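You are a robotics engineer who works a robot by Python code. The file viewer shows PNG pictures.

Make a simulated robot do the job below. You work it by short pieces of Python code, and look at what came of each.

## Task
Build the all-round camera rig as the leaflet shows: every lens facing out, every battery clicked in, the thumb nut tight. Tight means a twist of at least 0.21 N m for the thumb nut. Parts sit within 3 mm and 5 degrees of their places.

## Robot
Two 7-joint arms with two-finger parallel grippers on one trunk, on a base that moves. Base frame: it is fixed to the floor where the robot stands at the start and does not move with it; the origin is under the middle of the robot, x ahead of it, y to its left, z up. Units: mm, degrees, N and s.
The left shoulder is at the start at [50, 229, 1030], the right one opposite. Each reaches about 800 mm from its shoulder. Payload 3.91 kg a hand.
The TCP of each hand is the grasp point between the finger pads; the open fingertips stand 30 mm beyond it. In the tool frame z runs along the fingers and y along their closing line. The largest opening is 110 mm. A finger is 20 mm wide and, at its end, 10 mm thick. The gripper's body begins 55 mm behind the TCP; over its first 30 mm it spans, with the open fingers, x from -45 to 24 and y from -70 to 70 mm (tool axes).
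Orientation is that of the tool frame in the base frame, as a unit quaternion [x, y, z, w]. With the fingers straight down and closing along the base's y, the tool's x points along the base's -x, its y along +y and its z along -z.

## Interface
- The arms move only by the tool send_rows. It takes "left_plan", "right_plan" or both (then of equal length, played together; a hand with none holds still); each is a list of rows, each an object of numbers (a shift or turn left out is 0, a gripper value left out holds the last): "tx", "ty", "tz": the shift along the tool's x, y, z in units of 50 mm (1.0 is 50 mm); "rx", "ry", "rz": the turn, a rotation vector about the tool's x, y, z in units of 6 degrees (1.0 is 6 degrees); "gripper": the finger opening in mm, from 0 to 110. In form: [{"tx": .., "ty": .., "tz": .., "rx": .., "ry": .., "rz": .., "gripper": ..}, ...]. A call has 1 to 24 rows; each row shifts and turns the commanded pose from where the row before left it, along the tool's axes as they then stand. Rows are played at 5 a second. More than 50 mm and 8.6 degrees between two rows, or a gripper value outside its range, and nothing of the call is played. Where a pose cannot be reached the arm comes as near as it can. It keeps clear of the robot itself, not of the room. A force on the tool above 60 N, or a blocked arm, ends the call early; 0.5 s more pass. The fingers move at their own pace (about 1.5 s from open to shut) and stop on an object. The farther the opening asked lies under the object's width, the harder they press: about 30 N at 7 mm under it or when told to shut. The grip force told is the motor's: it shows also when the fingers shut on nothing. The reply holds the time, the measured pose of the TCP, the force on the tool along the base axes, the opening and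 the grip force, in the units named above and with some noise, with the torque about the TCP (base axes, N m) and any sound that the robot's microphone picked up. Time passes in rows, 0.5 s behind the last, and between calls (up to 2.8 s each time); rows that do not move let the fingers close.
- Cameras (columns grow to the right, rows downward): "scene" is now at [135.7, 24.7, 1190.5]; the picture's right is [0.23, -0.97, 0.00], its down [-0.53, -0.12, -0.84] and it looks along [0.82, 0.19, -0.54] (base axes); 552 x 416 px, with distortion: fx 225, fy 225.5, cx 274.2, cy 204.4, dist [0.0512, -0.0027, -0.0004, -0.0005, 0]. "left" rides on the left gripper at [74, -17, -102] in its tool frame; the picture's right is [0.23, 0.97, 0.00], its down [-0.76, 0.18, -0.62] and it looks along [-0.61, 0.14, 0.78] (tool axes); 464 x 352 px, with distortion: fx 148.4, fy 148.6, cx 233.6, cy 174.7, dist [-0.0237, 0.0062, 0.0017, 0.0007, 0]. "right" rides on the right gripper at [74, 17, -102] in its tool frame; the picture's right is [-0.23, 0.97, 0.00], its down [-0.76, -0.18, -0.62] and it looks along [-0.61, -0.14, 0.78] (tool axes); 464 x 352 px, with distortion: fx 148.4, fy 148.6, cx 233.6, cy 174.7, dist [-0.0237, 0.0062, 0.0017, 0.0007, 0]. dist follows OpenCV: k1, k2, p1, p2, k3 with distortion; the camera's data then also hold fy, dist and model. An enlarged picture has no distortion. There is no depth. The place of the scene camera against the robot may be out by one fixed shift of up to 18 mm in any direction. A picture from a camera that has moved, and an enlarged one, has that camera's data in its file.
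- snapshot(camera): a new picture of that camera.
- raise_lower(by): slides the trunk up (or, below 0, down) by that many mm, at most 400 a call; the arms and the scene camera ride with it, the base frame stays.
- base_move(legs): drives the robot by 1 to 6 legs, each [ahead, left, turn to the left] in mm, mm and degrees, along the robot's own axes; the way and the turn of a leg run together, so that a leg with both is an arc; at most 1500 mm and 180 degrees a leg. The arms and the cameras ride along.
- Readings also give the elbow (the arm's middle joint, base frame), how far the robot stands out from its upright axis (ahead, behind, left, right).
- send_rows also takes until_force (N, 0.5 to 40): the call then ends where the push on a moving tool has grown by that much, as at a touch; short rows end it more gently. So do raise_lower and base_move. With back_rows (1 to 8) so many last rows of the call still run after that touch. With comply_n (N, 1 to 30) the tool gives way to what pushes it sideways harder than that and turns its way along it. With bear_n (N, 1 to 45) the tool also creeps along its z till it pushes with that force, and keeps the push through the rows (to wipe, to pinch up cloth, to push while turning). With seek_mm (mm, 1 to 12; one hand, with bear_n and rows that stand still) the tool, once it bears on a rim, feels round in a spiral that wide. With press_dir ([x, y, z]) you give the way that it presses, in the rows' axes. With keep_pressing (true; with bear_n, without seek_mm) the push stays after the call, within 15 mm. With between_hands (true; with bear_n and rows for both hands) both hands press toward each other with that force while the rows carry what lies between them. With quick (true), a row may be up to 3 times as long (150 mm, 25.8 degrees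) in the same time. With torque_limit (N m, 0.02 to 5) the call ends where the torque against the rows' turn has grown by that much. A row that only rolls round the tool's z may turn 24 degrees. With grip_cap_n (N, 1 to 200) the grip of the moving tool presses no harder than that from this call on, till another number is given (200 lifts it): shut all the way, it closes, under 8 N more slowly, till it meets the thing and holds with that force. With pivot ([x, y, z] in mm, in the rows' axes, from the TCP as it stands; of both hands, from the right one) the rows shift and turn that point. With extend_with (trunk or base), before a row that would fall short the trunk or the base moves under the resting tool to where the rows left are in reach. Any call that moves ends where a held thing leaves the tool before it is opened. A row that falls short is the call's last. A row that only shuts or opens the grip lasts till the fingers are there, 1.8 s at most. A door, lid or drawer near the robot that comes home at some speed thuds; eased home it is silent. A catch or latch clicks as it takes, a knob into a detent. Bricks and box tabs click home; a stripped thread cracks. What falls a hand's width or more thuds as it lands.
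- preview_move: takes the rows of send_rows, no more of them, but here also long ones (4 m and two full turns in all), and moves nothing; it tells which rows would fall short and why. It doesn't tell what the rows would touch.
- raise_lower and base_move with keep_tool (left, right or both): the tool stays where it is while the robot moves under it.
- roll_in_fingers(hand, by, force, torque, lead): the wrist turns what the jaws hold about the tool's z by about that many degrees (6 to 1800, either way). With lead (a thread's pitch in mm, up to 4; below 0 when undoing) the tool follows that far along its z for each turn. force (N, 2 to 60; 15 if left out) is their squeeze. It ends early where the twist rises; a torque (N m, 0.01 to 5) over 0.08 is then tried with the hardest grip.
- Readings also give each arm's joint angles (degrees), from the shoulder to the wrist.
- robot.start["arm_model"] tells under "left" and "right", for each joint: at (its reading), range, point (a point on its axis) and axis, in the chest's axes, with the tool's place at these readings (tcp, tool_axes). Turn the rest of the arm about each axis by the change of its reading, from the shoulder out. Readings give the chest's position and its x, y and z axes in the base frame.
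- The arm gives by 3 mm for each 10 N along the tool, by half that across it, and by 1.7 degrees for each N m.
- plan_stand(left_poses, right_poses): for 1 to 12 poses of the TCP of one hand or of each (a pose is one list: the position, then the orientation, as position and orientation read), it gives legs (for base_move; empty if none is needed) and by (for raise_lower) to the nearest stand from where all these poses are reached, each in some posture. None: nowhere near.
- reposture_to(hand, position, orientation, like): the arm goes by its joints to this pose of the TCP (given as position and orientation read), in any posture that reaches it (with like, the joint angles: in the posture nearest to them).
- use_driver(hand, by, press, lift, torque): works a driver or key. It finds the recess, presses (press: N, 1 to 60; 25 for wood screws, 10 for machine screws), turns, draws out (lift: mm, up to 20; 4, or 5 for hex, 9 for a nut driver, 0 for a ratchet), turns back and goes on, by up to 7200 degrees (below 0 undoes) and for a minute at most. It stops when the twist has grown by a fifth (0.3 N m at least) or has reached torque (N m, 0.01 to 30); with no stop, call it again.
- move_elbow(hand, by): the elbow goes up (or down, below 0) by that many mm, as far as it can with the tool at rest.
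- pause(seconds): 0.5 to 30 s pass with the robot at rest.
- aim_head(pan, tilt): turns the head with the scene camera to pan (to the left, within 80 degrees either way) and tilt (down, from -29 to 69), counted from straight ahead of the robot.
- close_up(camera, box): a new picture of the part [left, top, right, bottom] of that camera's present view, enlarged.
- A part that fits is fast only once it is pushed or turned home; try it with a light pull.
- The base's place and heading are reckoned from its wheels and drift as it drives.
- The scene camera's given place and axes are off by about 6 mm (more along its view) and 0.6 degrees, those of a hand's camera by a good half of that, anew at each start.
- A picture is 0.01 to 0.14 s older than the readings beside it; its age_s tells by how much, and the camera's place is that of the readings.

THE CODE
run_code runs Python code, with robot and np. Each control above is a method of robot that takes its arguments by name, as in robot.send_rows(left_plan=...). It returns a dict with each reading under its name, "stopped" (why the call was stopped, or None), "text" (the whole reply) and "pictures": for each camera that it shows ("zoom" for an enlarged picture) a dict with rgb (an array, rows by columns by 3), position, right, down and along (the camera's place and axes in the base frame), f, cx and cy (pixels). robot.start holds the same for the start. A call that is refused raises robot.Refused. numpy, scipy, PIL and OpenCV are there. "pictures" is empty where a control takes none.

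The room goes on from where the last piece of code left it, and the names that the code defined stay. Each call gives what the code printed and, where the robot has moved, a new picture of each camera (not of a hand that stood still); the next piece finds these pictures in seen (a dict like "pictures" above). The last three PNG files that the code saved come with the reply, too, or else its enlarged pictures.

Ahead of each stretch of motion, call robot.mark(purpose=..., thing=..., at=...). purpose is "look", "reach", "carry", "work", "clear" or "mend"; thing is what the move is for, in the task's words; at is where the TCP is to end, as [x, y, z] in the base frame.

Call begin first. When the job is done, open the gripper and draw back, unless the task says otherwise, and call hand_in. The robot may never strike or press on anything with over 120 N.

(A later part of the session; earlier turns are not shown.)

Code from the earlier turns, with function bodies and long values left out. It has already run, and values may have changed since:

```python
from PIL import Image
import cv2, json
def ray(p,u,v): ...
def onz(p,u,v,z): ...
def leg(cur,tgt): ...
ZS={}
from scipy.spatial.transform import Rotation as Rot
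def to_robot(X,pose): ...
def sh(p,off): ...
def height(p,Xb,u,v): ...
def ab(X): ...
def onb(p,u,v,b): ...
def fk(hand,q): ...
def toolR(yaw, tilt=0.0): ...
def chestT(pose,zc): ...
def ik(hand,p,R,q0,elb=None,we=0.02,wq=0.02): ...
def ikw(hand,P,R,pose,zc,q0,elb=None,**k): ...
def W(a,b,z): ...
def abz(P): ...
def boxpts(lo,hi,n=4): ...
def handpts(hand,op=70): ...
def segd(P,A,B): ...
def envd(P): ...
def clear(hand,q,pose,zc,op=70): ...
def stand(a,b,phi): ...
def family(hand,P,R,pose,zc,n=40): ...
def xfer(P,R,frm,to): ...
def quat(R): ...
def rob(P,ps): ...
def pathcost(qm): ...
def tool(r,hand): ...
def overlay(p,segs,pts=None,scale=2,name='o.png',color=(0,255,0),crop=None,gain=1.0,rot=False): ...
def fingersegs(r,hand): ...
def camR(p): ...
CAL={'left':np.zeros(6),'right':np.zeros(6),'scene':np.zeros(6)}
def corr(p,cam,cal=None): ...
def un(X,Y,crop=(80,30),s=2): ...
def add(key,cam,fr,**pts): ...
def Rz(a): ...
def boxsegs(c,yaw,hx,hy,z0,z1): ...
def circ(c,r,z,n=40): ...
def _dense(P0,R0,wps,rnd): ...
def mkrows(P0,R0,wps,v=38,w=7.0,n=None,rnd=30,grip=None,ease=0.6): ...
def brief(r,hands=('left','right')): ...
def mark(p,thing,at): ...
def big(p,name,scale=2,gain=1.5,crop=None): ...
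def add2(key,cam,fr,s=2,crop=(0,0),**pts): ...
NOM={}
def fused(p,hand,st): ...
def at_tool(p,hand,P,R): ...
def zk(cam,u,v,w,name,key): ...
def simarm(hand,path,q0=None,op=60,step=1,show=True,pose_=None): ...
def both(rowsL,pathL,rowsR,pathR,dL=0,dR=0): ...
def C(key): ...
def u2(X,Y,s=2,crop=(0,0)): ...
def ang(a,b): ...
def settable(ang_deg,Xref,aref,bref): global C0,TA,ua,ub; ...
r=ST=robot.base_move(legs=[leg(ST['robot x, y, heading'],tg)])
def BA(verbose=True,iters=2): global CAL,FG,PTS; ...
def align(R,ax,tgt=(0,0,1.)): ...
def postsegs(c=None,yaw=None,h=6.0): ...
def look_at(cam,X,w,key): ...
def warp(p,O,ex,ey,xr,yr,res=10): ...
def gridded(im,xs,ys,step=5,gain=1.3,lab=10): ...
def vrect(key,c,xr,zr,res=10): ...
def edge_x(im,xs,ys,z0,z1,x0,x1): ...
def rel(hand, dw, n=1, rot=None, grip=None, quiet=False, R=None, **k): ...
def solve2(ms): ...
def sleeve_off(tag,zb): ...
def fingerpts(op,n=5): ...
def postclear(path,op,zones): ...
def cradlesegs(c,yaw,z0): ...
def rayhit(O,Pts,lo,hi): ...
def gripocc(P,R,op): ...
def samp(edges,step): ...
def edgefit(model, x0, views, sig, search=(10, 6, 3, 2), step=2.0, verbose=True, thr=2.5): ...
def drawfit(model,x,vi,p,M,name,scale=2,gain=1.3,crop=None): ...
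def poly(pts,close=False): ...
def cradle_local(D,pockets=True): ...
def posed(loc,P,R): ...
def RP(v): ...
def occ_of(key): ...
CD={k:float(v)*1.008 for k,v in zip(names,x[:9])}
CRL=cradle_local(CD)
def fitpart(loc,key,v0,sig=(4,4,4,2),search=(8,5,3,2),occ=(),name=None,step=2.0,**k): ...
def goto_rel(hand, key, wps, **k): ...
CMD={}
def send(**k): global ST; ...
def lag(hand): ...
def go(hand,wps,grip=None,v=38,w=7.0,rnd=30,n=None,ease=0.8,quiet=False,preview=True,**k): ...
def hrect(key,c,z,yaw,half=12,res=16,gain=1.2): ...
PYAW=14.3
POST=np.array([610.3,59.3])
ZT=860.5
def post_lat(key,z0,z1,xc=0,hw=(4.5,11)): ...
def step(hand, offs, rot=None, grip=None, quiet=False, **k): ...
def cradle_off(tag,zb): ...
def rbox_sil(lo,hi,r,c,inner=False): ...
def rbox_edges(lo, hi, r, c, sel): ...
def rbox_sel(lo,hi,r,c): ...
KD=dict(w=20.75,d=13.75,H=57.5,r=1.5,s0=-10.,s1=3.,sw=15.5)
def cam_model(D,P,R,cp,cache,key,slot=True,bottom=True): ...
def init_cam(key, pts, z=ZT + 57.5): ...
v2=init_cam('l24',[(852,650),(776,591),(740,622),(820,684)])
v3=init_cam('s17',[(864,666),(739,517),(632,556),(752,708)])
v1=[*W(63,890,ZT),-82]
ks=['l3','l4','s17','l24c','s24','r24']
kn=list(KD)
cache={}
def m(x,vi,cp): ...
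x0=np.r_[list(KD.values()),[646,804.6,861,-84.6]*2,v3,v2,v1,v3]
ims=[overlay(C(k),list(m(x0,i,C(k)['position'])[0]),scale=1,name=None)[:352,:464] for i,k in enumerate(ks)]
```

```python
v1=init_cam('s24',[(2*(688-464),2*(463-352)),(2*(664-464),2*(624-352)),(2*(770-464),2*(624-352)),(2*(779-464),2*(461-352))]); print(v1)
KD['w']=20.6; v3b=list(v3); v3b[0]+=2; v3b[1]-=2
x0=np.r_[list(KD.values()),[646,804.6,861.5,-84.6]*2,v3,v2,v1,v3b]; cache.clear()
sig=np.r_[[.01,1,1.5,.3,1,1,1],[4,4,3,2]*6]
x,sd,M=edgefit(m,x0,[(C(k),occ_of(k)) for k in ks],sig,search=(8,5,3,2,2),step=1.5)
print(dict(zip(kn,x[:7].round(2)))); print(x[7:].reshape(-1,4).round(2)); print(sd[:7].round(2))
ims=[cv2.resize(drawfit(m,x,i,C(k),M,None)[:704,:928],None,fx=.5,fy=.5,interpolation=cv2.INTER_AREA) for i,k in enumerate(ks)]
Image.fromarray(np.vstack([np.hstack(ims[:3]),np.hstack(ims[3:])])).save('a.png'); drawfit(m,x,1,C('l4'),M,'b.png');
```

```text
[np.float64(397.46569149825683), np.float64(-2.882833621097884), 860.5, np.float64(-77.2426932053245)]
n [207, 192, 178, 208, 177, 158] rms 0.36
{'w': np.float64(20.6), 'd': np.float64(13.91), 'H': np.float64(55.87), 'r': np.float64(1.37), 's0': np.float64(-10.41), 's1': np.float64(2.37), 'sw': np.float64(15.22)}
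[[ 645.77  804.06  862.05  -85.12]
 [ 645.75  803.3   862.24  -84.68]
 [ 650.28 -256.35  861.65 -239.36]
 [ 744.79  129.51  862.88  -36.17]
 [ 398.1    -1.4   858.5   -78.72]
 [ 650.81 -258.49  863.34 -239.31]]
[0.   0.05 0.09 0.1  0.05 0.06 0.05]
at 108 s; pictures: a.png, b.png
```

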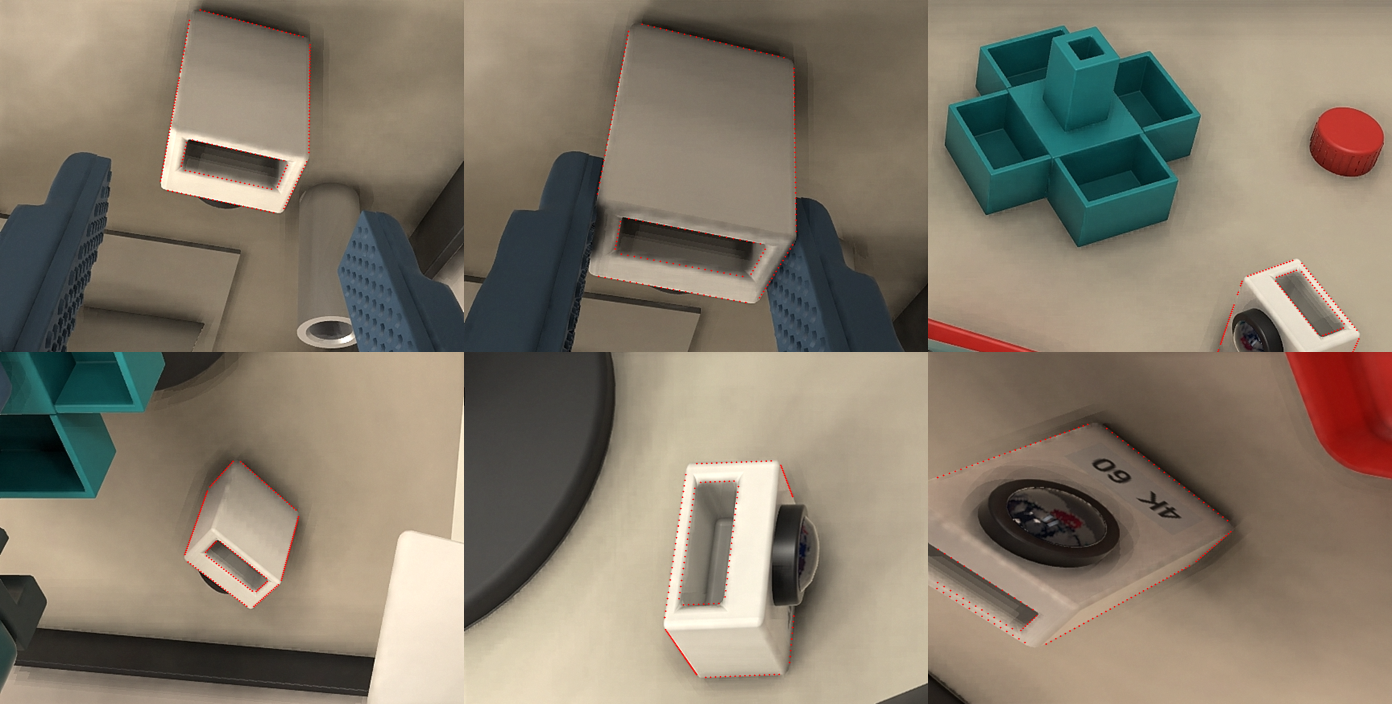

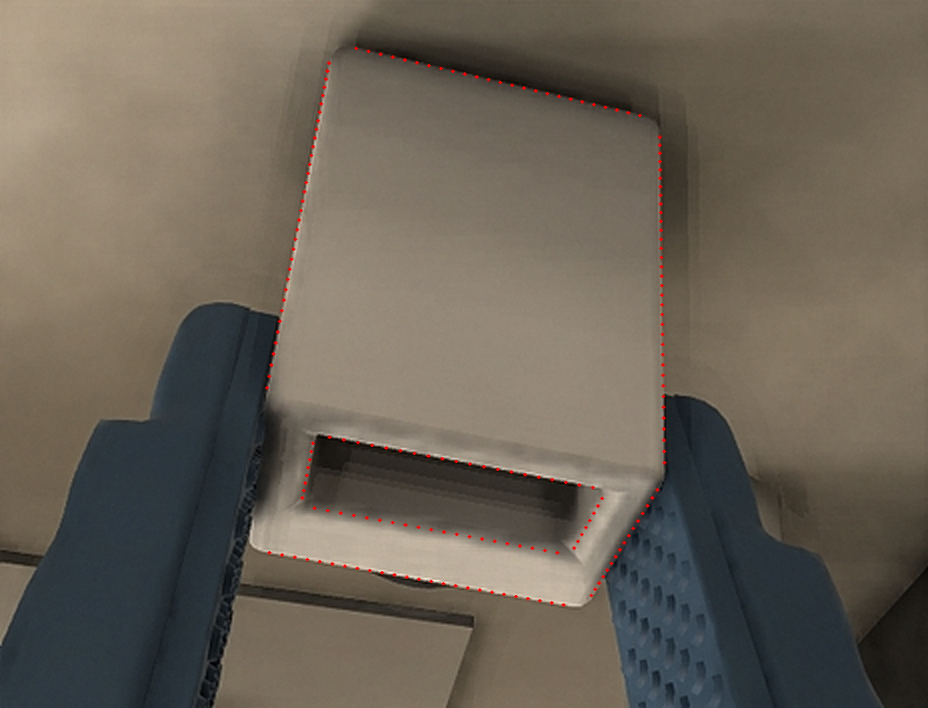

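```python
KD=dict(zip(kn,map(float,x[:7]))); V3=(x[15:19]+x[27:31])/2; V2=x[19:23].copy(); V1=x[23:27].copy()
def fitcam(key,v0,sig=(4,4,4,2),search=(8,5,3,2),occ=(),name=None,slot=True,bottom=True,**k):
    cache={}; m=lambda x,vi,cp: cam_model(KD,*RP(x),cp,cache,vi,slot,bottom)
    x,sd,M=edgefit(m,v0,[(C(key),occ_of(key)+list(occ))],sig,search=search,step=1.5,**k)
    if name: drawfit(m,x,0,C(key),M,name)
    print(key,np.round(x,2).tolist(),'+-',sd.round(2)); return x
def v6(P,R):
    yaw=np.degrees(np.arctan2(R[1,0],R[0,0])); rv=np.degrees(Rot.from_matrix(R@Rz(-yaw)).as_rotvec()); return np.r_[P,yaw,rv[:2]]
Pf,Rf=ZS['l4']['tool']; P,R=RP(x[11:15]); HELD={'left':(Rf.T@(P-Pf),Rf.T@R)}; print(HELD['left'][0])
def held_world(hand,key): Pf,Rf=ZS[key]['tool']; return Pf+Rf@HELD[hand][0],Rf@HELD[hand][1]
zk('left',237,142,110,None,'l24h'); v=fitcam('l24h',v6(*held_world('left','l24h')),sig=(2,2,2,1,1,1),name='a.png')
Pf,Rf=ZS['l24h']['tool']; P,R=RP(v); print(Rf.T@(P-Pf),np.degrees(Rot.from_matrix((Rf.T@R)@HELD['left'][1].T).as_rotvec()))
CRV=np.array([611.3,59.3,958.4,14.1]); PR_=(CD['pi']+CD['po'])/2
def pocket(k,dz=0): # k=0 far,1 left,2 near,3 right
    R=Rz(CRV[3]+90*k); return CRV[:3]+R@[PR_,0,dz],R
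def tool_for(hand,P,R): t,Rt=HELD[hand]; Rtool=R@Rt.T; return P-Rtool@t,Rtool
for k in(1,0,3):
    P,R=tool_for('left',*pocket(k,38))
    rows,path=mkrows(*CMD['left'],[(P+[0,0,50],R),(P,R)]); print('pocket',k); simarm('left',path,step=6,op=42)
```

```text
[19.13321286 -0.42992447 65.7859513 ]
n [186] rms 0.3
l24h [534.12, 238.41, 1149.11, -0.61, 0.08, -2.01] +- [0.11 0.08 0.11 0.24 0.09 0.11]
[18.79860093 -0.32125602 66.04551281] [-0.01323669 -0.25016139 -0.01252964]
pocket 1
left [ 231.9  679.3 1214.1] [  79   66  -43  118   86 -107   41] 0.0 {'wall': (286, 331), 'leaf1': (75, 141), 'leaf2': (167, 308)} [1.000e+00 4.800e+02 1.215e+03]
left [ 253.1  740.8 1174.3] [  92   51  -68  117   78 -113   94] 0.0 {'wall': (235, 296), 'leaf1': (80, 100), 'leaf2': (142, 271)} [  70.  528. 1242.]
left [ 274.7  803.2 1133.9] [ 100   33  -88  101   86 -113  140] 0.0 {'wall': (196, 231), 'leaf1': (137, 97), 'leaf2': (137, 232)} [ 126.  604. 1277.]
left [ 284.9  833.  1064.6] [  95   26  -95   91   87 -108  159] 0.0 {'wall': (182, 195), 'leaf1': (170, 66), 'leaf2': (136, 195)} [ 147.  640. 1252.]
pocket 0
left [ 236.6  687.7 1210. ] [  79   64  -44  118   86 -107   40] 0.0 {'wall': (279, 326), 'leaf1': (77, 135), 'leaf2': (160, 302)} [   7.  484. 1213.]
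left [ 317.6  855.8 1111.9] [  77   31  -63  105   62 -105   67] 0.0 {'wall': (200, 240), 'leaf1': (161, 11), 'leaf2': (140, 204)} [ 129.  610. 1175.]
left [ 320.7  862.1 1064.6] [  72   31  -66  105   57 -100   68] 0.0 {'wall': (197, 237), 'leaf1': (162, 3), 'leaf2': (129, 190)} [ 124.  610. 1153.]
pocket 3
left [ 232.8  683.6 1213. ] [  78   66  -43  118   88 -106   35] 0.0 {'wall': (278, 329), 'leaf1': (77, 142), 'leaf2': (163, 306)} [  -0.  480. 1214.]
left [ 265.2  801.6 1158.8] [ 74  49 -49 112  88 -98   6] 0.0 {'wall': (211, 268), 'leaf1': (83, 64), 'leaf2': (145, 233)} [  70.  533. 1181.]
left [ 291.6  897.8 1081.2] [ 70  33 -57  98  85 -93 -25] 0.0 {'wall': (180, 202), 'leaf1': (124, 3), 'leaf2': (134, 169)} [ 118.  603. 1146.]
left [ 291.6  897.8 1064.6] [ 68  33 -58  98  84 -91 -26] 0.0 {'wall': (180, 202), 'leaf1': (119, -1), 'leaf2': (129, 162)} [ 114.  602. 1138.]
at 108 s; pictures: a.png
```

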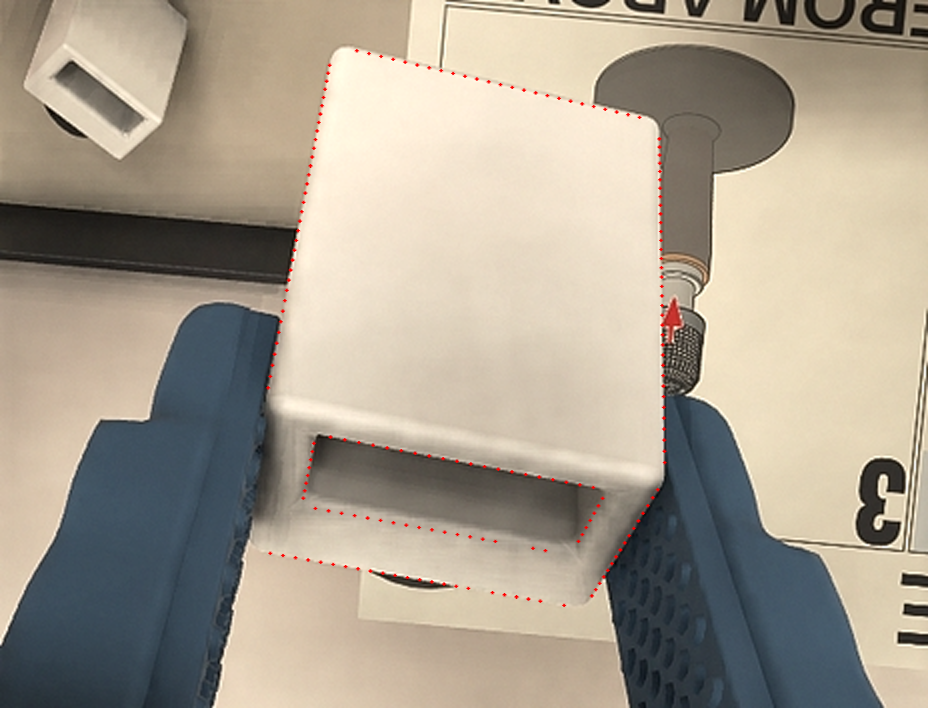

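```python
HELD['left']=(Rf.T@(RP(v)[0]-Pf),Rf.T@RP(v)[1])
def cam_grasp(V,toward,tilt,off,depth=18):
    R=toolR(V[3]+(180 if toward else 0),tilt); tip=np.r_[V[:2],ZT+1+KD['H']-depth]+Rz(V[3])@[off,0,0]; return tip-R[:,2]*30,R
G3,R3=cam_grasp(V3,True,20,-2)
P,R=CMD['right']
wR=[(P+[0,0,85],R),(np.r_[G3[:2]-R3[:2,2]*60,1075],R3),(G3-R3[:,2]*55,R3)]
rowsR,pathR=mkrows(P,R,wR,rnd=30,ease=1.2); 
for i,row in enumerate(rowsR): row['gripper']=40. if i<4 else 62.
print(postclear(pathR,40,[(12,1030),(8.5,1058)])); simarm('right',pathR,step=4,op=62)
PLp,RLp=tool_for('left',*pocket(1,37))
rowsL,pathL=mkrows(*CMD['left'],[(PLp+Rz(104)@[15,0,60],RLp),(PLp,RLp)],rnd=40,ease=1.2,w=7.8)
a,b,d=both(rowsL,pathL,rowsR,pathR,3,0); print(len(a),d)
print(robot.preview_move(left_plan=a,right_plan=b)['text'])
```

```text
[8, 9, 13, 23, 21, 35, 60, 84, 103, 120, 141, 166, 194, 214, 220, 209, 203, 201]
right [ 287.9  865.4 1041.2] [ 84 -11 -80  59  80 -96  64] 0.0 {'wall': (206, 200), 'leaf1': (159, 201), 'leaf2': (126, 189)} [ 161. 1137. 1202.]
right [ 284.9  907.5 1109.2] [  90   -4  -76   69   82 -104   77] 0.0 {'wall': (211, 211), 'leaf1': (200, 260), 'leaf2': (180, 254)} [ 170. 1175. 1234.]
right [ 277.2 1016.1 1094.4] [  88   14  -78   91   79 -108  107] 0.0 {'wall': (198, 233), 'leaf1': (261, 320), 'leaf2': (279, 322)} [ 168. 1270. 1220.]
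right [ 269.5 1124.8 1079.5] [  86   29  -79  103   75 -113  130] 0.0 {'wall': (199, 243), 'leaf1': (338, 388), 'leaf2': (342, 389)} [ 141. 1350. 1210.]
right [ 267.7 1159.   990.5] [  78   35  -86  105   66 -105  137] 0.0 {'wall': (202, 243), 'leaf1': (366, 396), 'leaf2': (347, 393)} [ 123. 1374. 1174.]
right [ 267.8 1159.2  979.2] [  77   35  -87  104   65 -103  137] 0.0 {'wall': (202, 243), 'leaf1': (366, 395), 'leaf2': (346, 391)} [ 123. 1374. 1169.]
21 [76, 77, 75, 74, 83, 90, 91, 95, 87, 79, 76, 77, 83, 86, 91, 88, 87, 81, 62, 61, 62]
every row is in reach
at 108 s; pictures: scene
```

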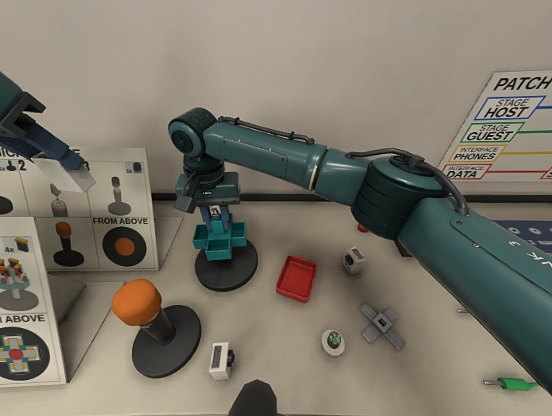

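```python
mark('clear','cradle',P+[0,0,85])
r=send(right_plan=[{'gripper':40}])
mark('carry','camera into the cradle',tool_for('left',*pocket(1,3))[0])
r=send(left_plan=a,right_plan=b); brief(r); print(lag('left'),lag('right'),ab(r['left_elbow']))
look_at('left',pocket(1,45)[0],150,'l25'); look_at('scene',pocket(1,40)[0],92,'s25'); look_at('right',[*V3[:2],895],100,'r25')
big(ZS['l25'],'a.png',gain=1.2); big(ZS['s25'],'b.png',gain=1.2); V3=fitcam('r25',V3,name='c.png')
```

```text
t 113.3 stopped: None
  left [601.8, 91.0, 1063.3] F [-0.4, 0.6, 0.3] T [0.01, -0.01, -0.02] open 41.1 grip 28.6 q [109, 22, -113, 91, 99, -95, 158] elb [430, 243, 1314]
  right [636.3, -231.9, 979.5] F [0.1, 0.0, 0.1] T [-0.01, -0.01, 0.01] open 61.9 grip 0.0 q [90, 34, -103, 104, 74, -92, 140] elb [534, -463, 1224]
  | left joints allow a turn about the tool's z of: [330.0, -10.0]
  | right joints allow a turn about the tool's z of: [30.0, -310.0]
(array([-1.3,  0.3, -0.4]), array([ 0.25, -0.03, -0.13])) (array([-0.4,  2.2,  0.3]), array([-0.02,  0.03,  0.21])) [ 137.9  655.6 1314.4]
n [206] rms 0.44
r25 [651.15, -260.94, 861.93, -238.49] +- [0.06 0.16 0.18 0.21]
at 113 s; pictures: scene, right, left, a.png, b.png, c.png
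```

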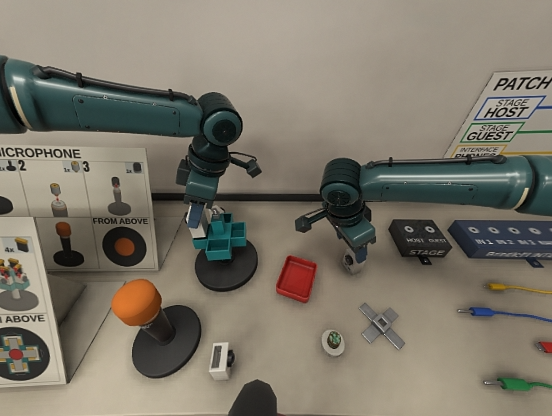

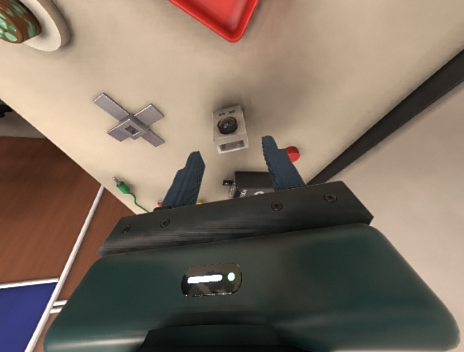

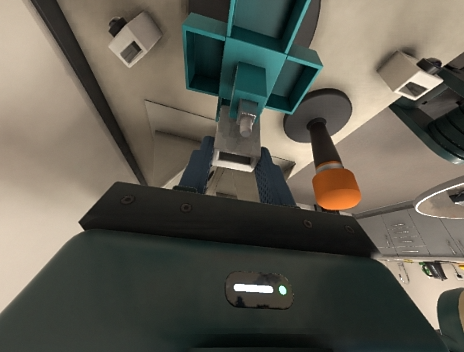

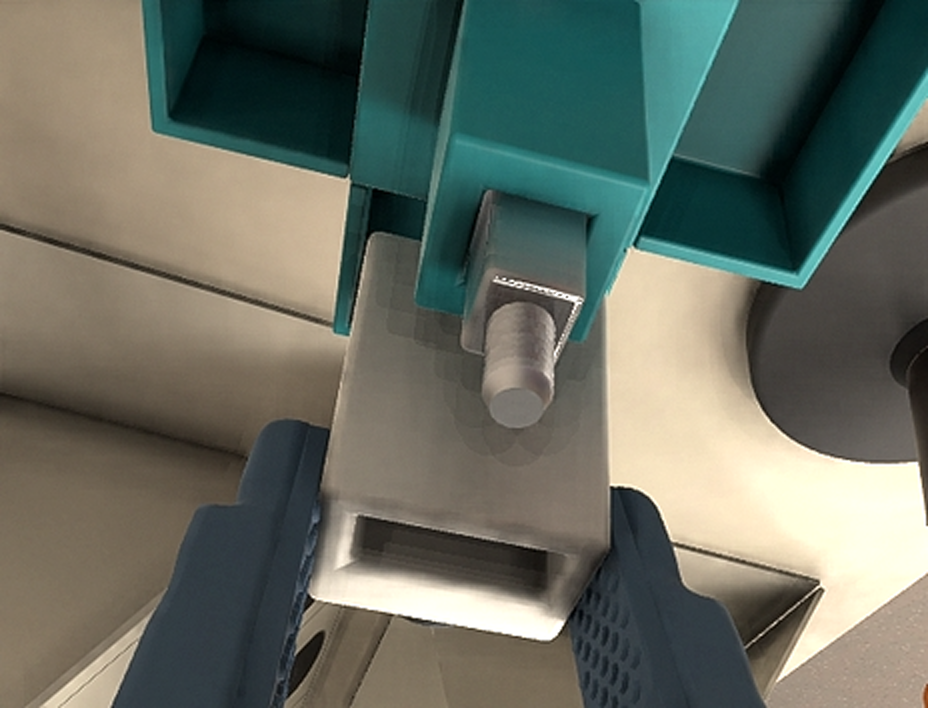

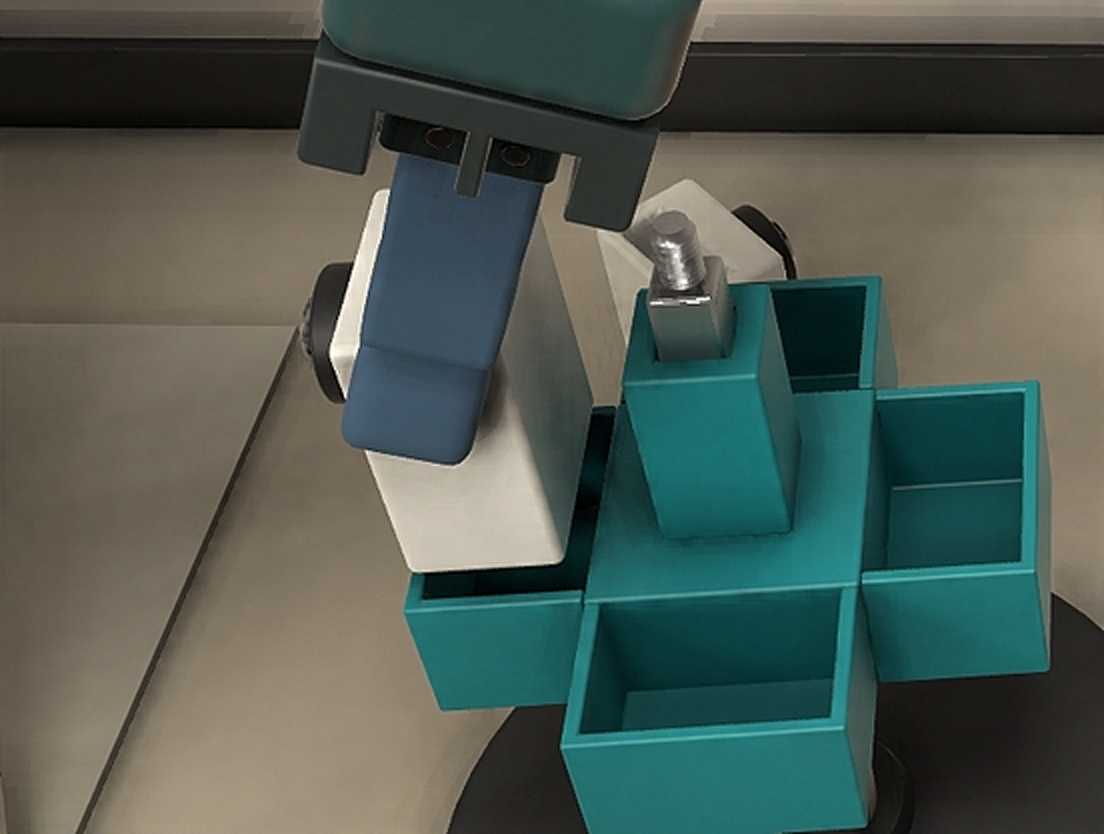

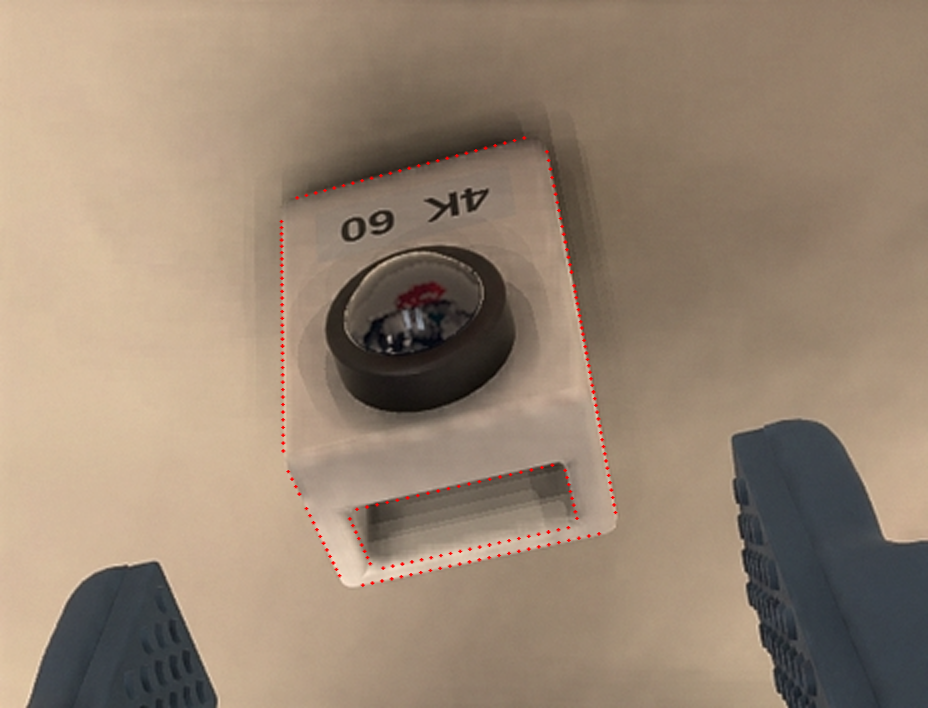

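```python
SEATED=[]
def cam_occ(P,R): return [(P,R,[-KD['d'],-KD['w'],0],[KD['d'],KD['w'],KD['H']]),(P,R,[KD['d'],-12.5,27],[KD['d']+11,12.5,53])]
def post_occ(): return [(np.r_[CRV[:2],0],Rz(CRV[3]),[-7,-7,1020],[7,7,1059])]
def cradle_occ(v): P,R=RP(v); return [(P,R,lo,hi) for lo,hi in CRL[1]]
def seated_occ(): return [o for k in SEATED for o in cam_occ(*pocket(k,3))]
def pocket_off(hand,k,tag,scene=True,dz=37):
    key=hand[0]+tag; look_at(hand,(pocket(k,25)[0]+CRV[:3]+[0,0,25])/2,200,key)
    Ph,Rh=held_world(hand,key)
    vc=fitpart(CRL,key,[*CRV,0,0],sig=(4,4,4,2,1,1),occ=cam_occ(Ph,Rh)+post_occ()+seated_occ(),name='a.png',verbose=False)
    Pc,Rc=RP(vc); Rk=Rc@Rz(90*k); d=Rk.T@(Ph-Pc)-[PR_,0,0]; rv=np.degrees(Rot.from_matrix(Rk.T@Rh).as_rotvec())
    print('hand view: radial,tangential,z',d.round(2),'rot',rv.round(2)); out=[d,rv,Rk]
    if scene:
        ks='s'+tag; look_at('scene',CRV[:3]+[0,0,45],92,ks); g=gripocc(*ZS[key]['tool'],42)
        vs=fitpart(CRL,ks,CRV+[-1.5,2.7,0,0],occ=cam_occ(Ph+[-1.5,2.7,0],Rh)+post_occ()+g+seated_occ(),verbose=False)
        Ps,Rs_=RP(vs); P0_=Ps+Rs_@Rc.T@(Ph-Pc)
        vh=fitcam(ks,v6(P0_,Rs_@Rc.T@Rh),sig=(1.5,1.5,1.5,.3,.3,.3),occ=[(P_+Ps-Pc,R_,lo,hi) for P_,R_,lo,hi in g]+cradle_occ(vs)+seated_occ(),search=(6,4,2,2),name='b.png',slot=False,verbose=False)
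        dd=vh[:3]-P0_; vdir=Ps-C(ks)['position']; vdir/=np.linalg.norm(vdir); dd-=vdir*(dd@vdir)
        print('head view differs by (across its line)',(Rk.T@dd).round(2),'line',(Rk.T@vdir).round(2),'hand line',(Rk.T@(Ph-C(key)['position'])/np.linalg.norm(Ph-C(key)['position'])).round(2))
    return out
d,rv,Rk=pocket_off('left',1,'26')
```

```text
l26 [ 6.1158e+02  5.9980e+01  9.5768e+02  1.4070e+01 -1.0000e-02  4.0000e-02] +- [0.05 0.06 0.09 0.04 0.09 0.07]
hand view: radial,tangential,z [ 0.53  0.82 37.77] rot [-0.13 -0.23 -0.06]
s26 [610.04  62.49 958.46  14.18] +- [0.18 0.1  0.23 0.04]
s26 [598.19, 101.22, 995.57, 104.2, 0.07, -0.1] +- [0.39 0.27 0.49 0.13 0.12 0.14]
head view differs by (across its line) [ 0.46  1.06 -0.8 ] line [ 0.17 -0.64 -0.75] hand line [ 0.63  0.1  -0.77]
at 113 s; pictures: a.png, b.png
```

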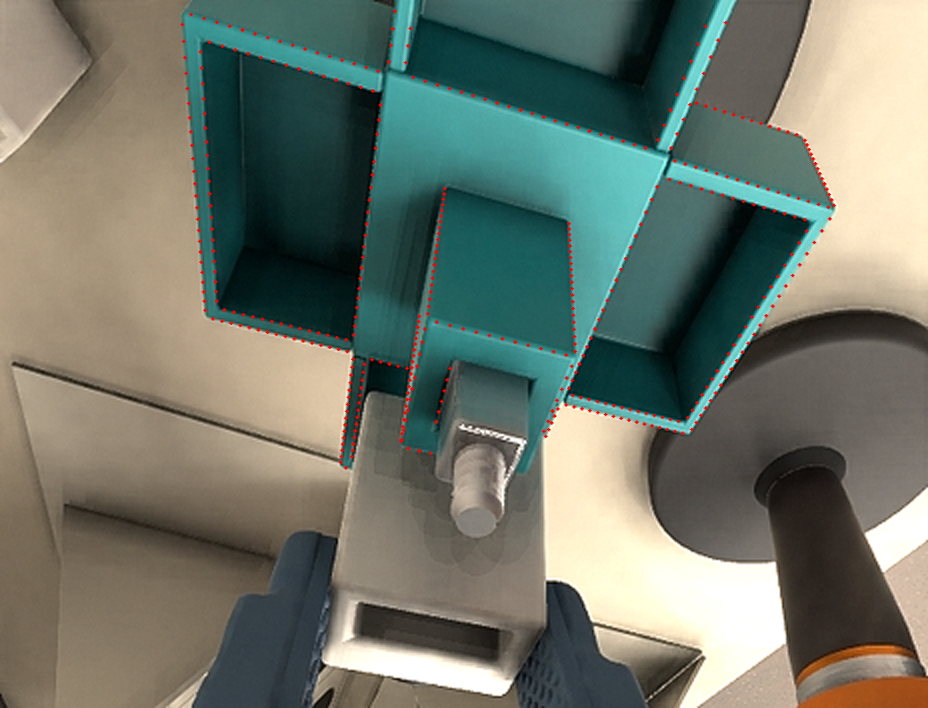

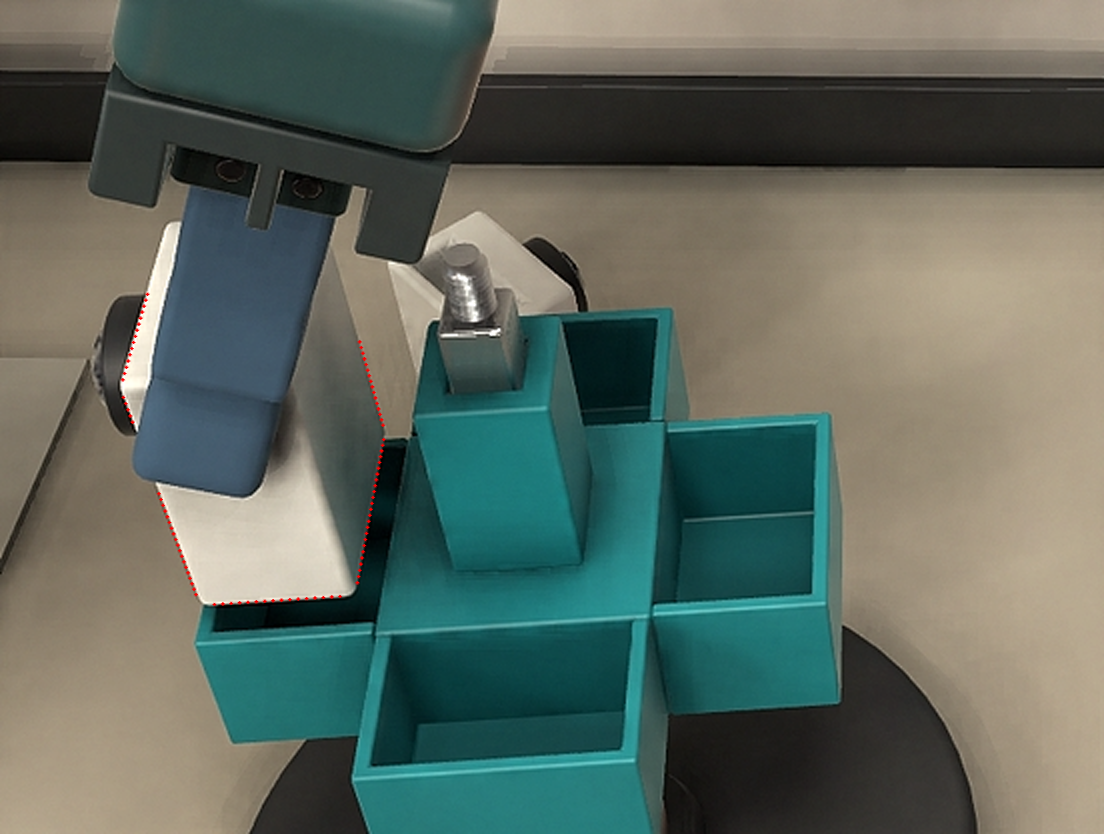

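```python
def rescale_held(hand,s):
    t,Rn=NOM[hand]; c=t+Rn@CAL[hand][:3]; HELD[hand]=(c+(HELD[hand][0]-c)*s,HELD[hand][1])
KD={k:v*1.009 for k,v in KD.items()}; rescale_held('left',1.009)
c=Rk@[-1.2,-0.5,0]
r=step('left',[c+[0,0,-z_] for z_ in(2,5,8,12,17,23,29,33,37)],until_force=4,comply_n=2)
d,rv,Rk=pocket_off('left',1,'27',scene=False)
```

```text
t 115.7 stopped: stopped in row 9 (left hand): the force on the tool changed by as much as was asked; the commanded pose now lies on the row's line, as far along as the tool got
  left [602.7, 90.7, 1030.7] F [-0.2, -0.8, -0.3] T [0.0, 0.01, 0.02] open 41.1 grip 28.5 q [105, 22, -114, 90, 97, -92, 160] elb [439, 242, 1296]
  | left joints allow a turn about the tool's z of: [330.0, -10.0]
  | stopped in row 9 (left hand): the force on the tool changed by as much as was asked; the commanded pose now lies on the row's line, as far along as the tool got
  lag [0. 0. 0.] [0. 0. 0.]
l27 [ 6.1127e+02  5.9670e+01  9.5719e+02  1.3920e+01 -7.0000e-02  3.0000e-02] +- [0.04 0.06 0.07 0.04 0.09 0.06]
hand view: radial,tangential,z [0.44 0.16 4.62] rot [-0.14 -0.3   0.02]
at 116 s; pictures: scene, left, a.png
```

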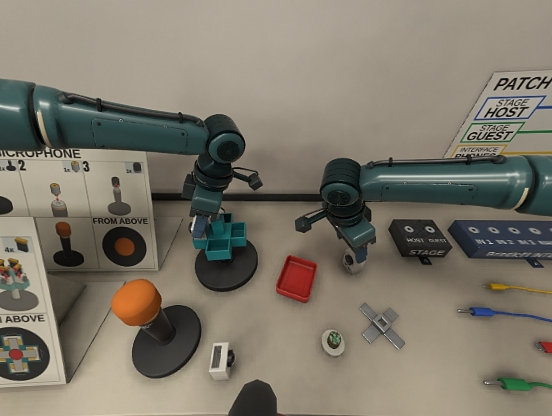

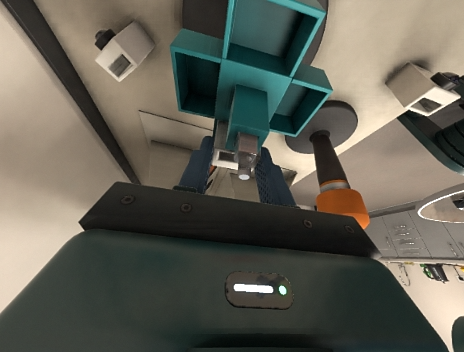

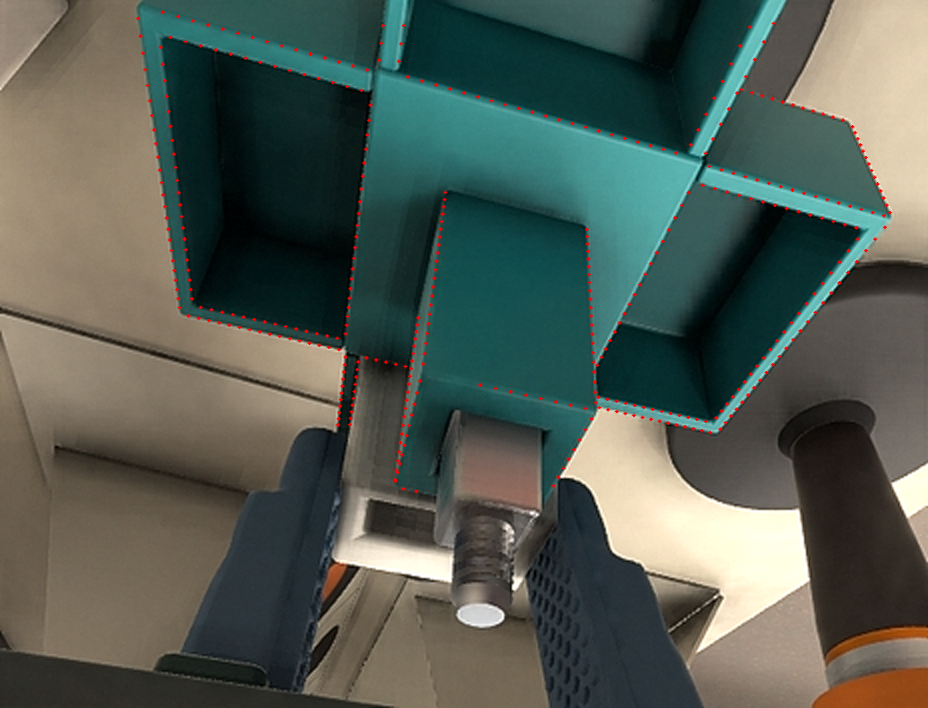

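```python
def onplane(p,u,v,O,n): o,d=ray(p,u,v); return o+d*((np.array(O)-o)@n)/(d@n)
Pq,Rq=RP([773.57,-172.0,860.34,29.33])
for q in [(310,186),(533,135)]:
    X=onplane(C('r20'),*u2(*q),Pq+Rq@[-CD['pi'],0,0],Rq[:,0]); print(Rq.T@(X-Pq))
Pq,Rq=RP([773.98,-172.47,859.92,29.35]); X=onplane(C('r18'),*u2(305,216),Pq+Rq@[-CD['pi'],0,0],Rq[:,0]); print(Rq.T@(X-Pq))
print(CD,KD)
```

```text
[-24.81405183 -22.13706674   0.90390464]
[-24.81405183  20.81287151   2.94537805]
[-2.48140518e+01 -2.21528573e+01 -1.02914984e-02]
{'a': 24.30291625145849, 'b': 56.75296849039964, 'h': 29.087457946606254, 'pi': 24.814051832311257, 'po': 54.162011758596066, 'pw': 21.650164314495214, 'k': 11.709384374344483, 'H': 71.0996575475405, 'hole': 6.545779898805295} {'w': 20.786189407961377, 'd': 14.036082049885186, 'H': 56.37104001449339, 'r': 1.380638085123406, 's0': -10.500646438923459, 's1': 2.3916226556324376, 'sw': 15.355613019108214}
at 116 s; pictures: none, as the robot has not moved
```

```python
vs=fitpart(CRL,'s25',CRV+[-1.5,2.7,0,0],occ=cam_occ(*pocket(1,37))+post_occ(),verbose=False); Pq,Rq=RP(vs)
for q in [(640,690),(825,679)]:
    X=onplane(C('s25'),*u2(*q),Pq+Rq@[-CD['pi']-.3,0,0],Rq[:,0]); print(Rq.T@(X-Pq))
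for q in [(895,485),(1018,481)]:
    X=onplane(C('s25'),*u2(*q),Pq+Rq@[CD['pw']-.3,0,0],Rq[:,0]); print(Rq.T@(X-Pq))
print(ST['text'])
```

```text
s25 [610.01  62.47 958.51  14.19] +- [0.18 0.1  0.23 0.04]
[-25.11405183  18.98546858   3.68468405]
[-25.11405183 -15.18531948   3.2503583 ]
[ 21.35016431 -26.0668224    4.81337894]
[ 21.35016431 -50.47686035   3.70158118]
t: 115.7
left_position: [602.7, 90.7, 1030.7]
left_orientation: [0.774, -0.604, -0.15, -0.118]
left_wrist_force: [-0.2, -0.8, -0.3]
left_ft_torque: [0.0, 0.01, 0.02]
left_opening: 41.1
left_finger_force: 28.5
left_joint angles: [105.1, 21.6, -114.4, 90.5, 96.6, -92.3, 159.5]
left_elbow: [439.2, 241.7, 1296.1]
right_position: [636.3, -231.9, 979.2]
right_orientation: [0.486, 0.857, -0.085, 0.15]
right_wrist_force: [-0.4, -0.1, 0.2]
right_ft_torque: [-0.02, -0.02, -0.01]
right_opening: 61.9
right_finger_force: 0.0
right_joint angles: [90.4, 33.6, -103.4, 104.1, 74.2, -92.4, 140.4]
right_elbow: [534.1, -462.6, 1223.5]
left joints allow a turn about the tool's z of: [330.0, -10.0]
trunk travel left (down, up): [-448.0, 55.0]
robot x, y, heading: [158.9, -134.4, 9.1]
stands out: [537.0, 295.0, 395.0, 448.0]
chest position: [156.4, -133.1, 1227.6]
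chest axes: [[0.9871, 0.1599, 0.0], [-0.1599, 0.9871, 0.0], [0.0, 0.0, 1.0]]
head pan, tilt: [0.0, 42.1]
stopped in row 9 (left hand): the force on the tool changed by as much as was asked; the commanded pose now lies on the row's line, as far along as the tool got
at 116 s; pictures: none, as the robot has not moved
```

```python
SEATED.append(1)
V3=fitcam('r25',V3,verbose=False)
look_at('left',[*V2[:2],890],78,'l27c'); V2b=fitcam('l27c',V2,verbose=False); V2=(V2+V2b)/2
G3,R3=cam_grasp(V3,True,20,-2)
G2,R2=cam_grasp(V2,False,10,4)
P,R=CMD['left']
wL=[(P+[0,0,85],R),(np.r_[G2[:2]-R2[:2,2]*60,1085],toolR(-20,10)),(G2-R2[:,2]*55,R2)]
rowsL,pathL=mkrows(P,R,wL,rnd=30,ease=1.0,w=7.9)
for i,row in enumerate(rowsL): row['gripper']=54. if i<4 else 62.
print(len(rowsL),postclear(pathL,54,[(12,1030),(8.5,1058)])); simarm('left',pathL,step=4,op=62)
rowsR,pathR=mkrows(*CMD['right'],[(G3,R3)],v=14,ease=1)
a,b,d=both(rowsL,pathL,rowsR,pathR,0,0); print(len(a),d); print(robot.preview_move(left_plan=a[:24],right_plan=b[:24])['text'])
```

```text
r25 [651.63, -262.13, 860.19, -238.42] +- [0.06 0.16 0.19 0.21]
l27c [741.63, 126.02, 867.75, -36.67] +- [0.13 0.2  0.34 0.1 ]
23 [22, 28, 35, 38, 40, 43, 46, 51, 57, 65, 72, 76, 80, 84, 87, 89, 91, 91, 91, 78, 61, 58, 56]
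left [ 284.6  833.  1043. ] [ 106   22 -114   91   97  -93  159] 0.0 {'wall': (182, 196), 'leaf1': (170, 116), 'leaf2': (131, 203)} [ 144.  655. 1303.]
left [ 302.6  830.  1110.1] [ 112   24 -110   89   99  -97  141] 0.0 {'wall': (166, 191), 'leaf1': (164, 146), 'leaf2': (142, 231)} [ 133.  649. 1332.]
left [ 333.9  824.7 1104.6] [ 111   27 -109   89   93  -90  109] 0.0 {'wall': (136, 183), 'leaf1': (163, 139), 'leaf2': (122, 215)} [ 130.  635. 1323.]
left [ 367.7  819.  1097. ] [ 108   29 -107   85   91  -83   73] 0.0 {'wall': (124, 160), 'leaf1': (169, 124), 'leaf2': (85, 184)} [ 128.  621. 1307.]
left [ 400.4  813.5 1088.9] [ 103   30 -103   75   95  -78   33] 0.0 {'wall': (98, 124), 'leaf1': (163, 104), 'leaf2': (66, 147)} [ 132.  619. 1287.]
left [ 421.4  810.4 1020.6] [  94   28 -101   65   98  -73   -3] 0.0 {'wall': (51, 91), 'leaf1': (159, 56), 'leaf2': (53, 80)} [ 143.  630. 1242.]
left [421.6 810.6 983.6] [  90   27 -102   63   97  -70  -11] 0.0 {'wall': (48, 88), 'leaf1': (153, 34), 'leaf2': (39, 59)} [ 145.  633. 1223.]
23 [57, 61, 69, 82, 94, 99, 101, 101, 103, 109, 118, 129, 142, 156, 173, 184, 191, 198, 205, 213, 205, 198, 195]
every row is in reach
at 116 s; pictures: scene, 255_zoom.png
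```

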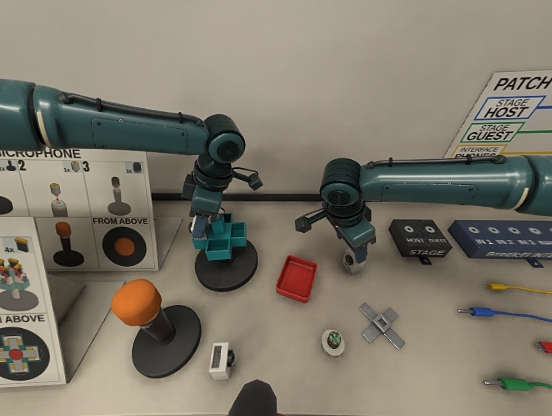

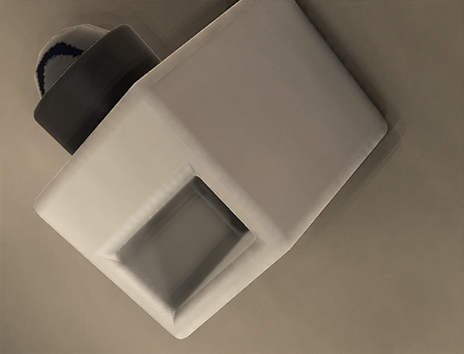

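```python
mark('clear','first camera',P+[0,0,85])
r=send(left_plan=[{'gripper':54}])
mark('reach','second and third camera',G3)
r=send(left_plan=a,right_plan=b); brief(r); print(lag('left'),lag('right'),ab(r['left_elbow']))
look_at('right',[*V3[:2],895],120,'r28'); V3=fitcam('r28',V3,name='a.png'); Pf,Rf=ZS['r28']['tool']; print('cam3 in tool',Rf.T@(V3[:3]-Pf), R3.T@(V3[:3]-G3))
look_at('left',[*V2[:2],895],100,'l28'); V2=fitcam('l28',[*V2[:2],861,V2[3]],name='b.png')
```

```text
t 121.4 stopped: None
  left [734.7, 133.7, 984.7] F [0.0, -0.3, -0.6] T [0.01, 0.0, 0.03] open 62.3 grip 0.1 q [90, 26, -101, 62, 96, -70, -10] elb [431, 266, 1222]
  right [648.2, -253.1, 928.0] F [0.8, -0.6, -0.3] T [0.02, -0.01, 0.01] open 61.9 grip 0.1 q [85, 35, -106, 101, 68, -87, 137] elb [528, -474, 1201]
  | left joints allow a turn about the tool's z of: [160.0, -180.0]
  | right joints allow a turn about the tool's z of: [40.0, -310.0]
(array([ 0.1, -0.5,  1.1]), array([ 0.23, -0.1 ,  0.04])) (array([ 0.9,  2. , -0.1]), array([0.2 , 0.25, 0.22])) [ 142.3  633.4 1222.2]
n [200] rms 0.46
r28 [651.26, -261.69, 859.6, -238.28] +- [0.05 0.13 0.13 0.21]
cam3 in tool [14.06790993 -1.76313902 67.88616222] [16.18561267 -0.08031796 66.9654093 ]
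n [208] rms 0.44
l28 [745.24, 129.12, 860.12, -36.23] +- [0.11 0.05 0.19 0.19]
at 121 s; pictures: scene, right, left, a.png, b.png
```

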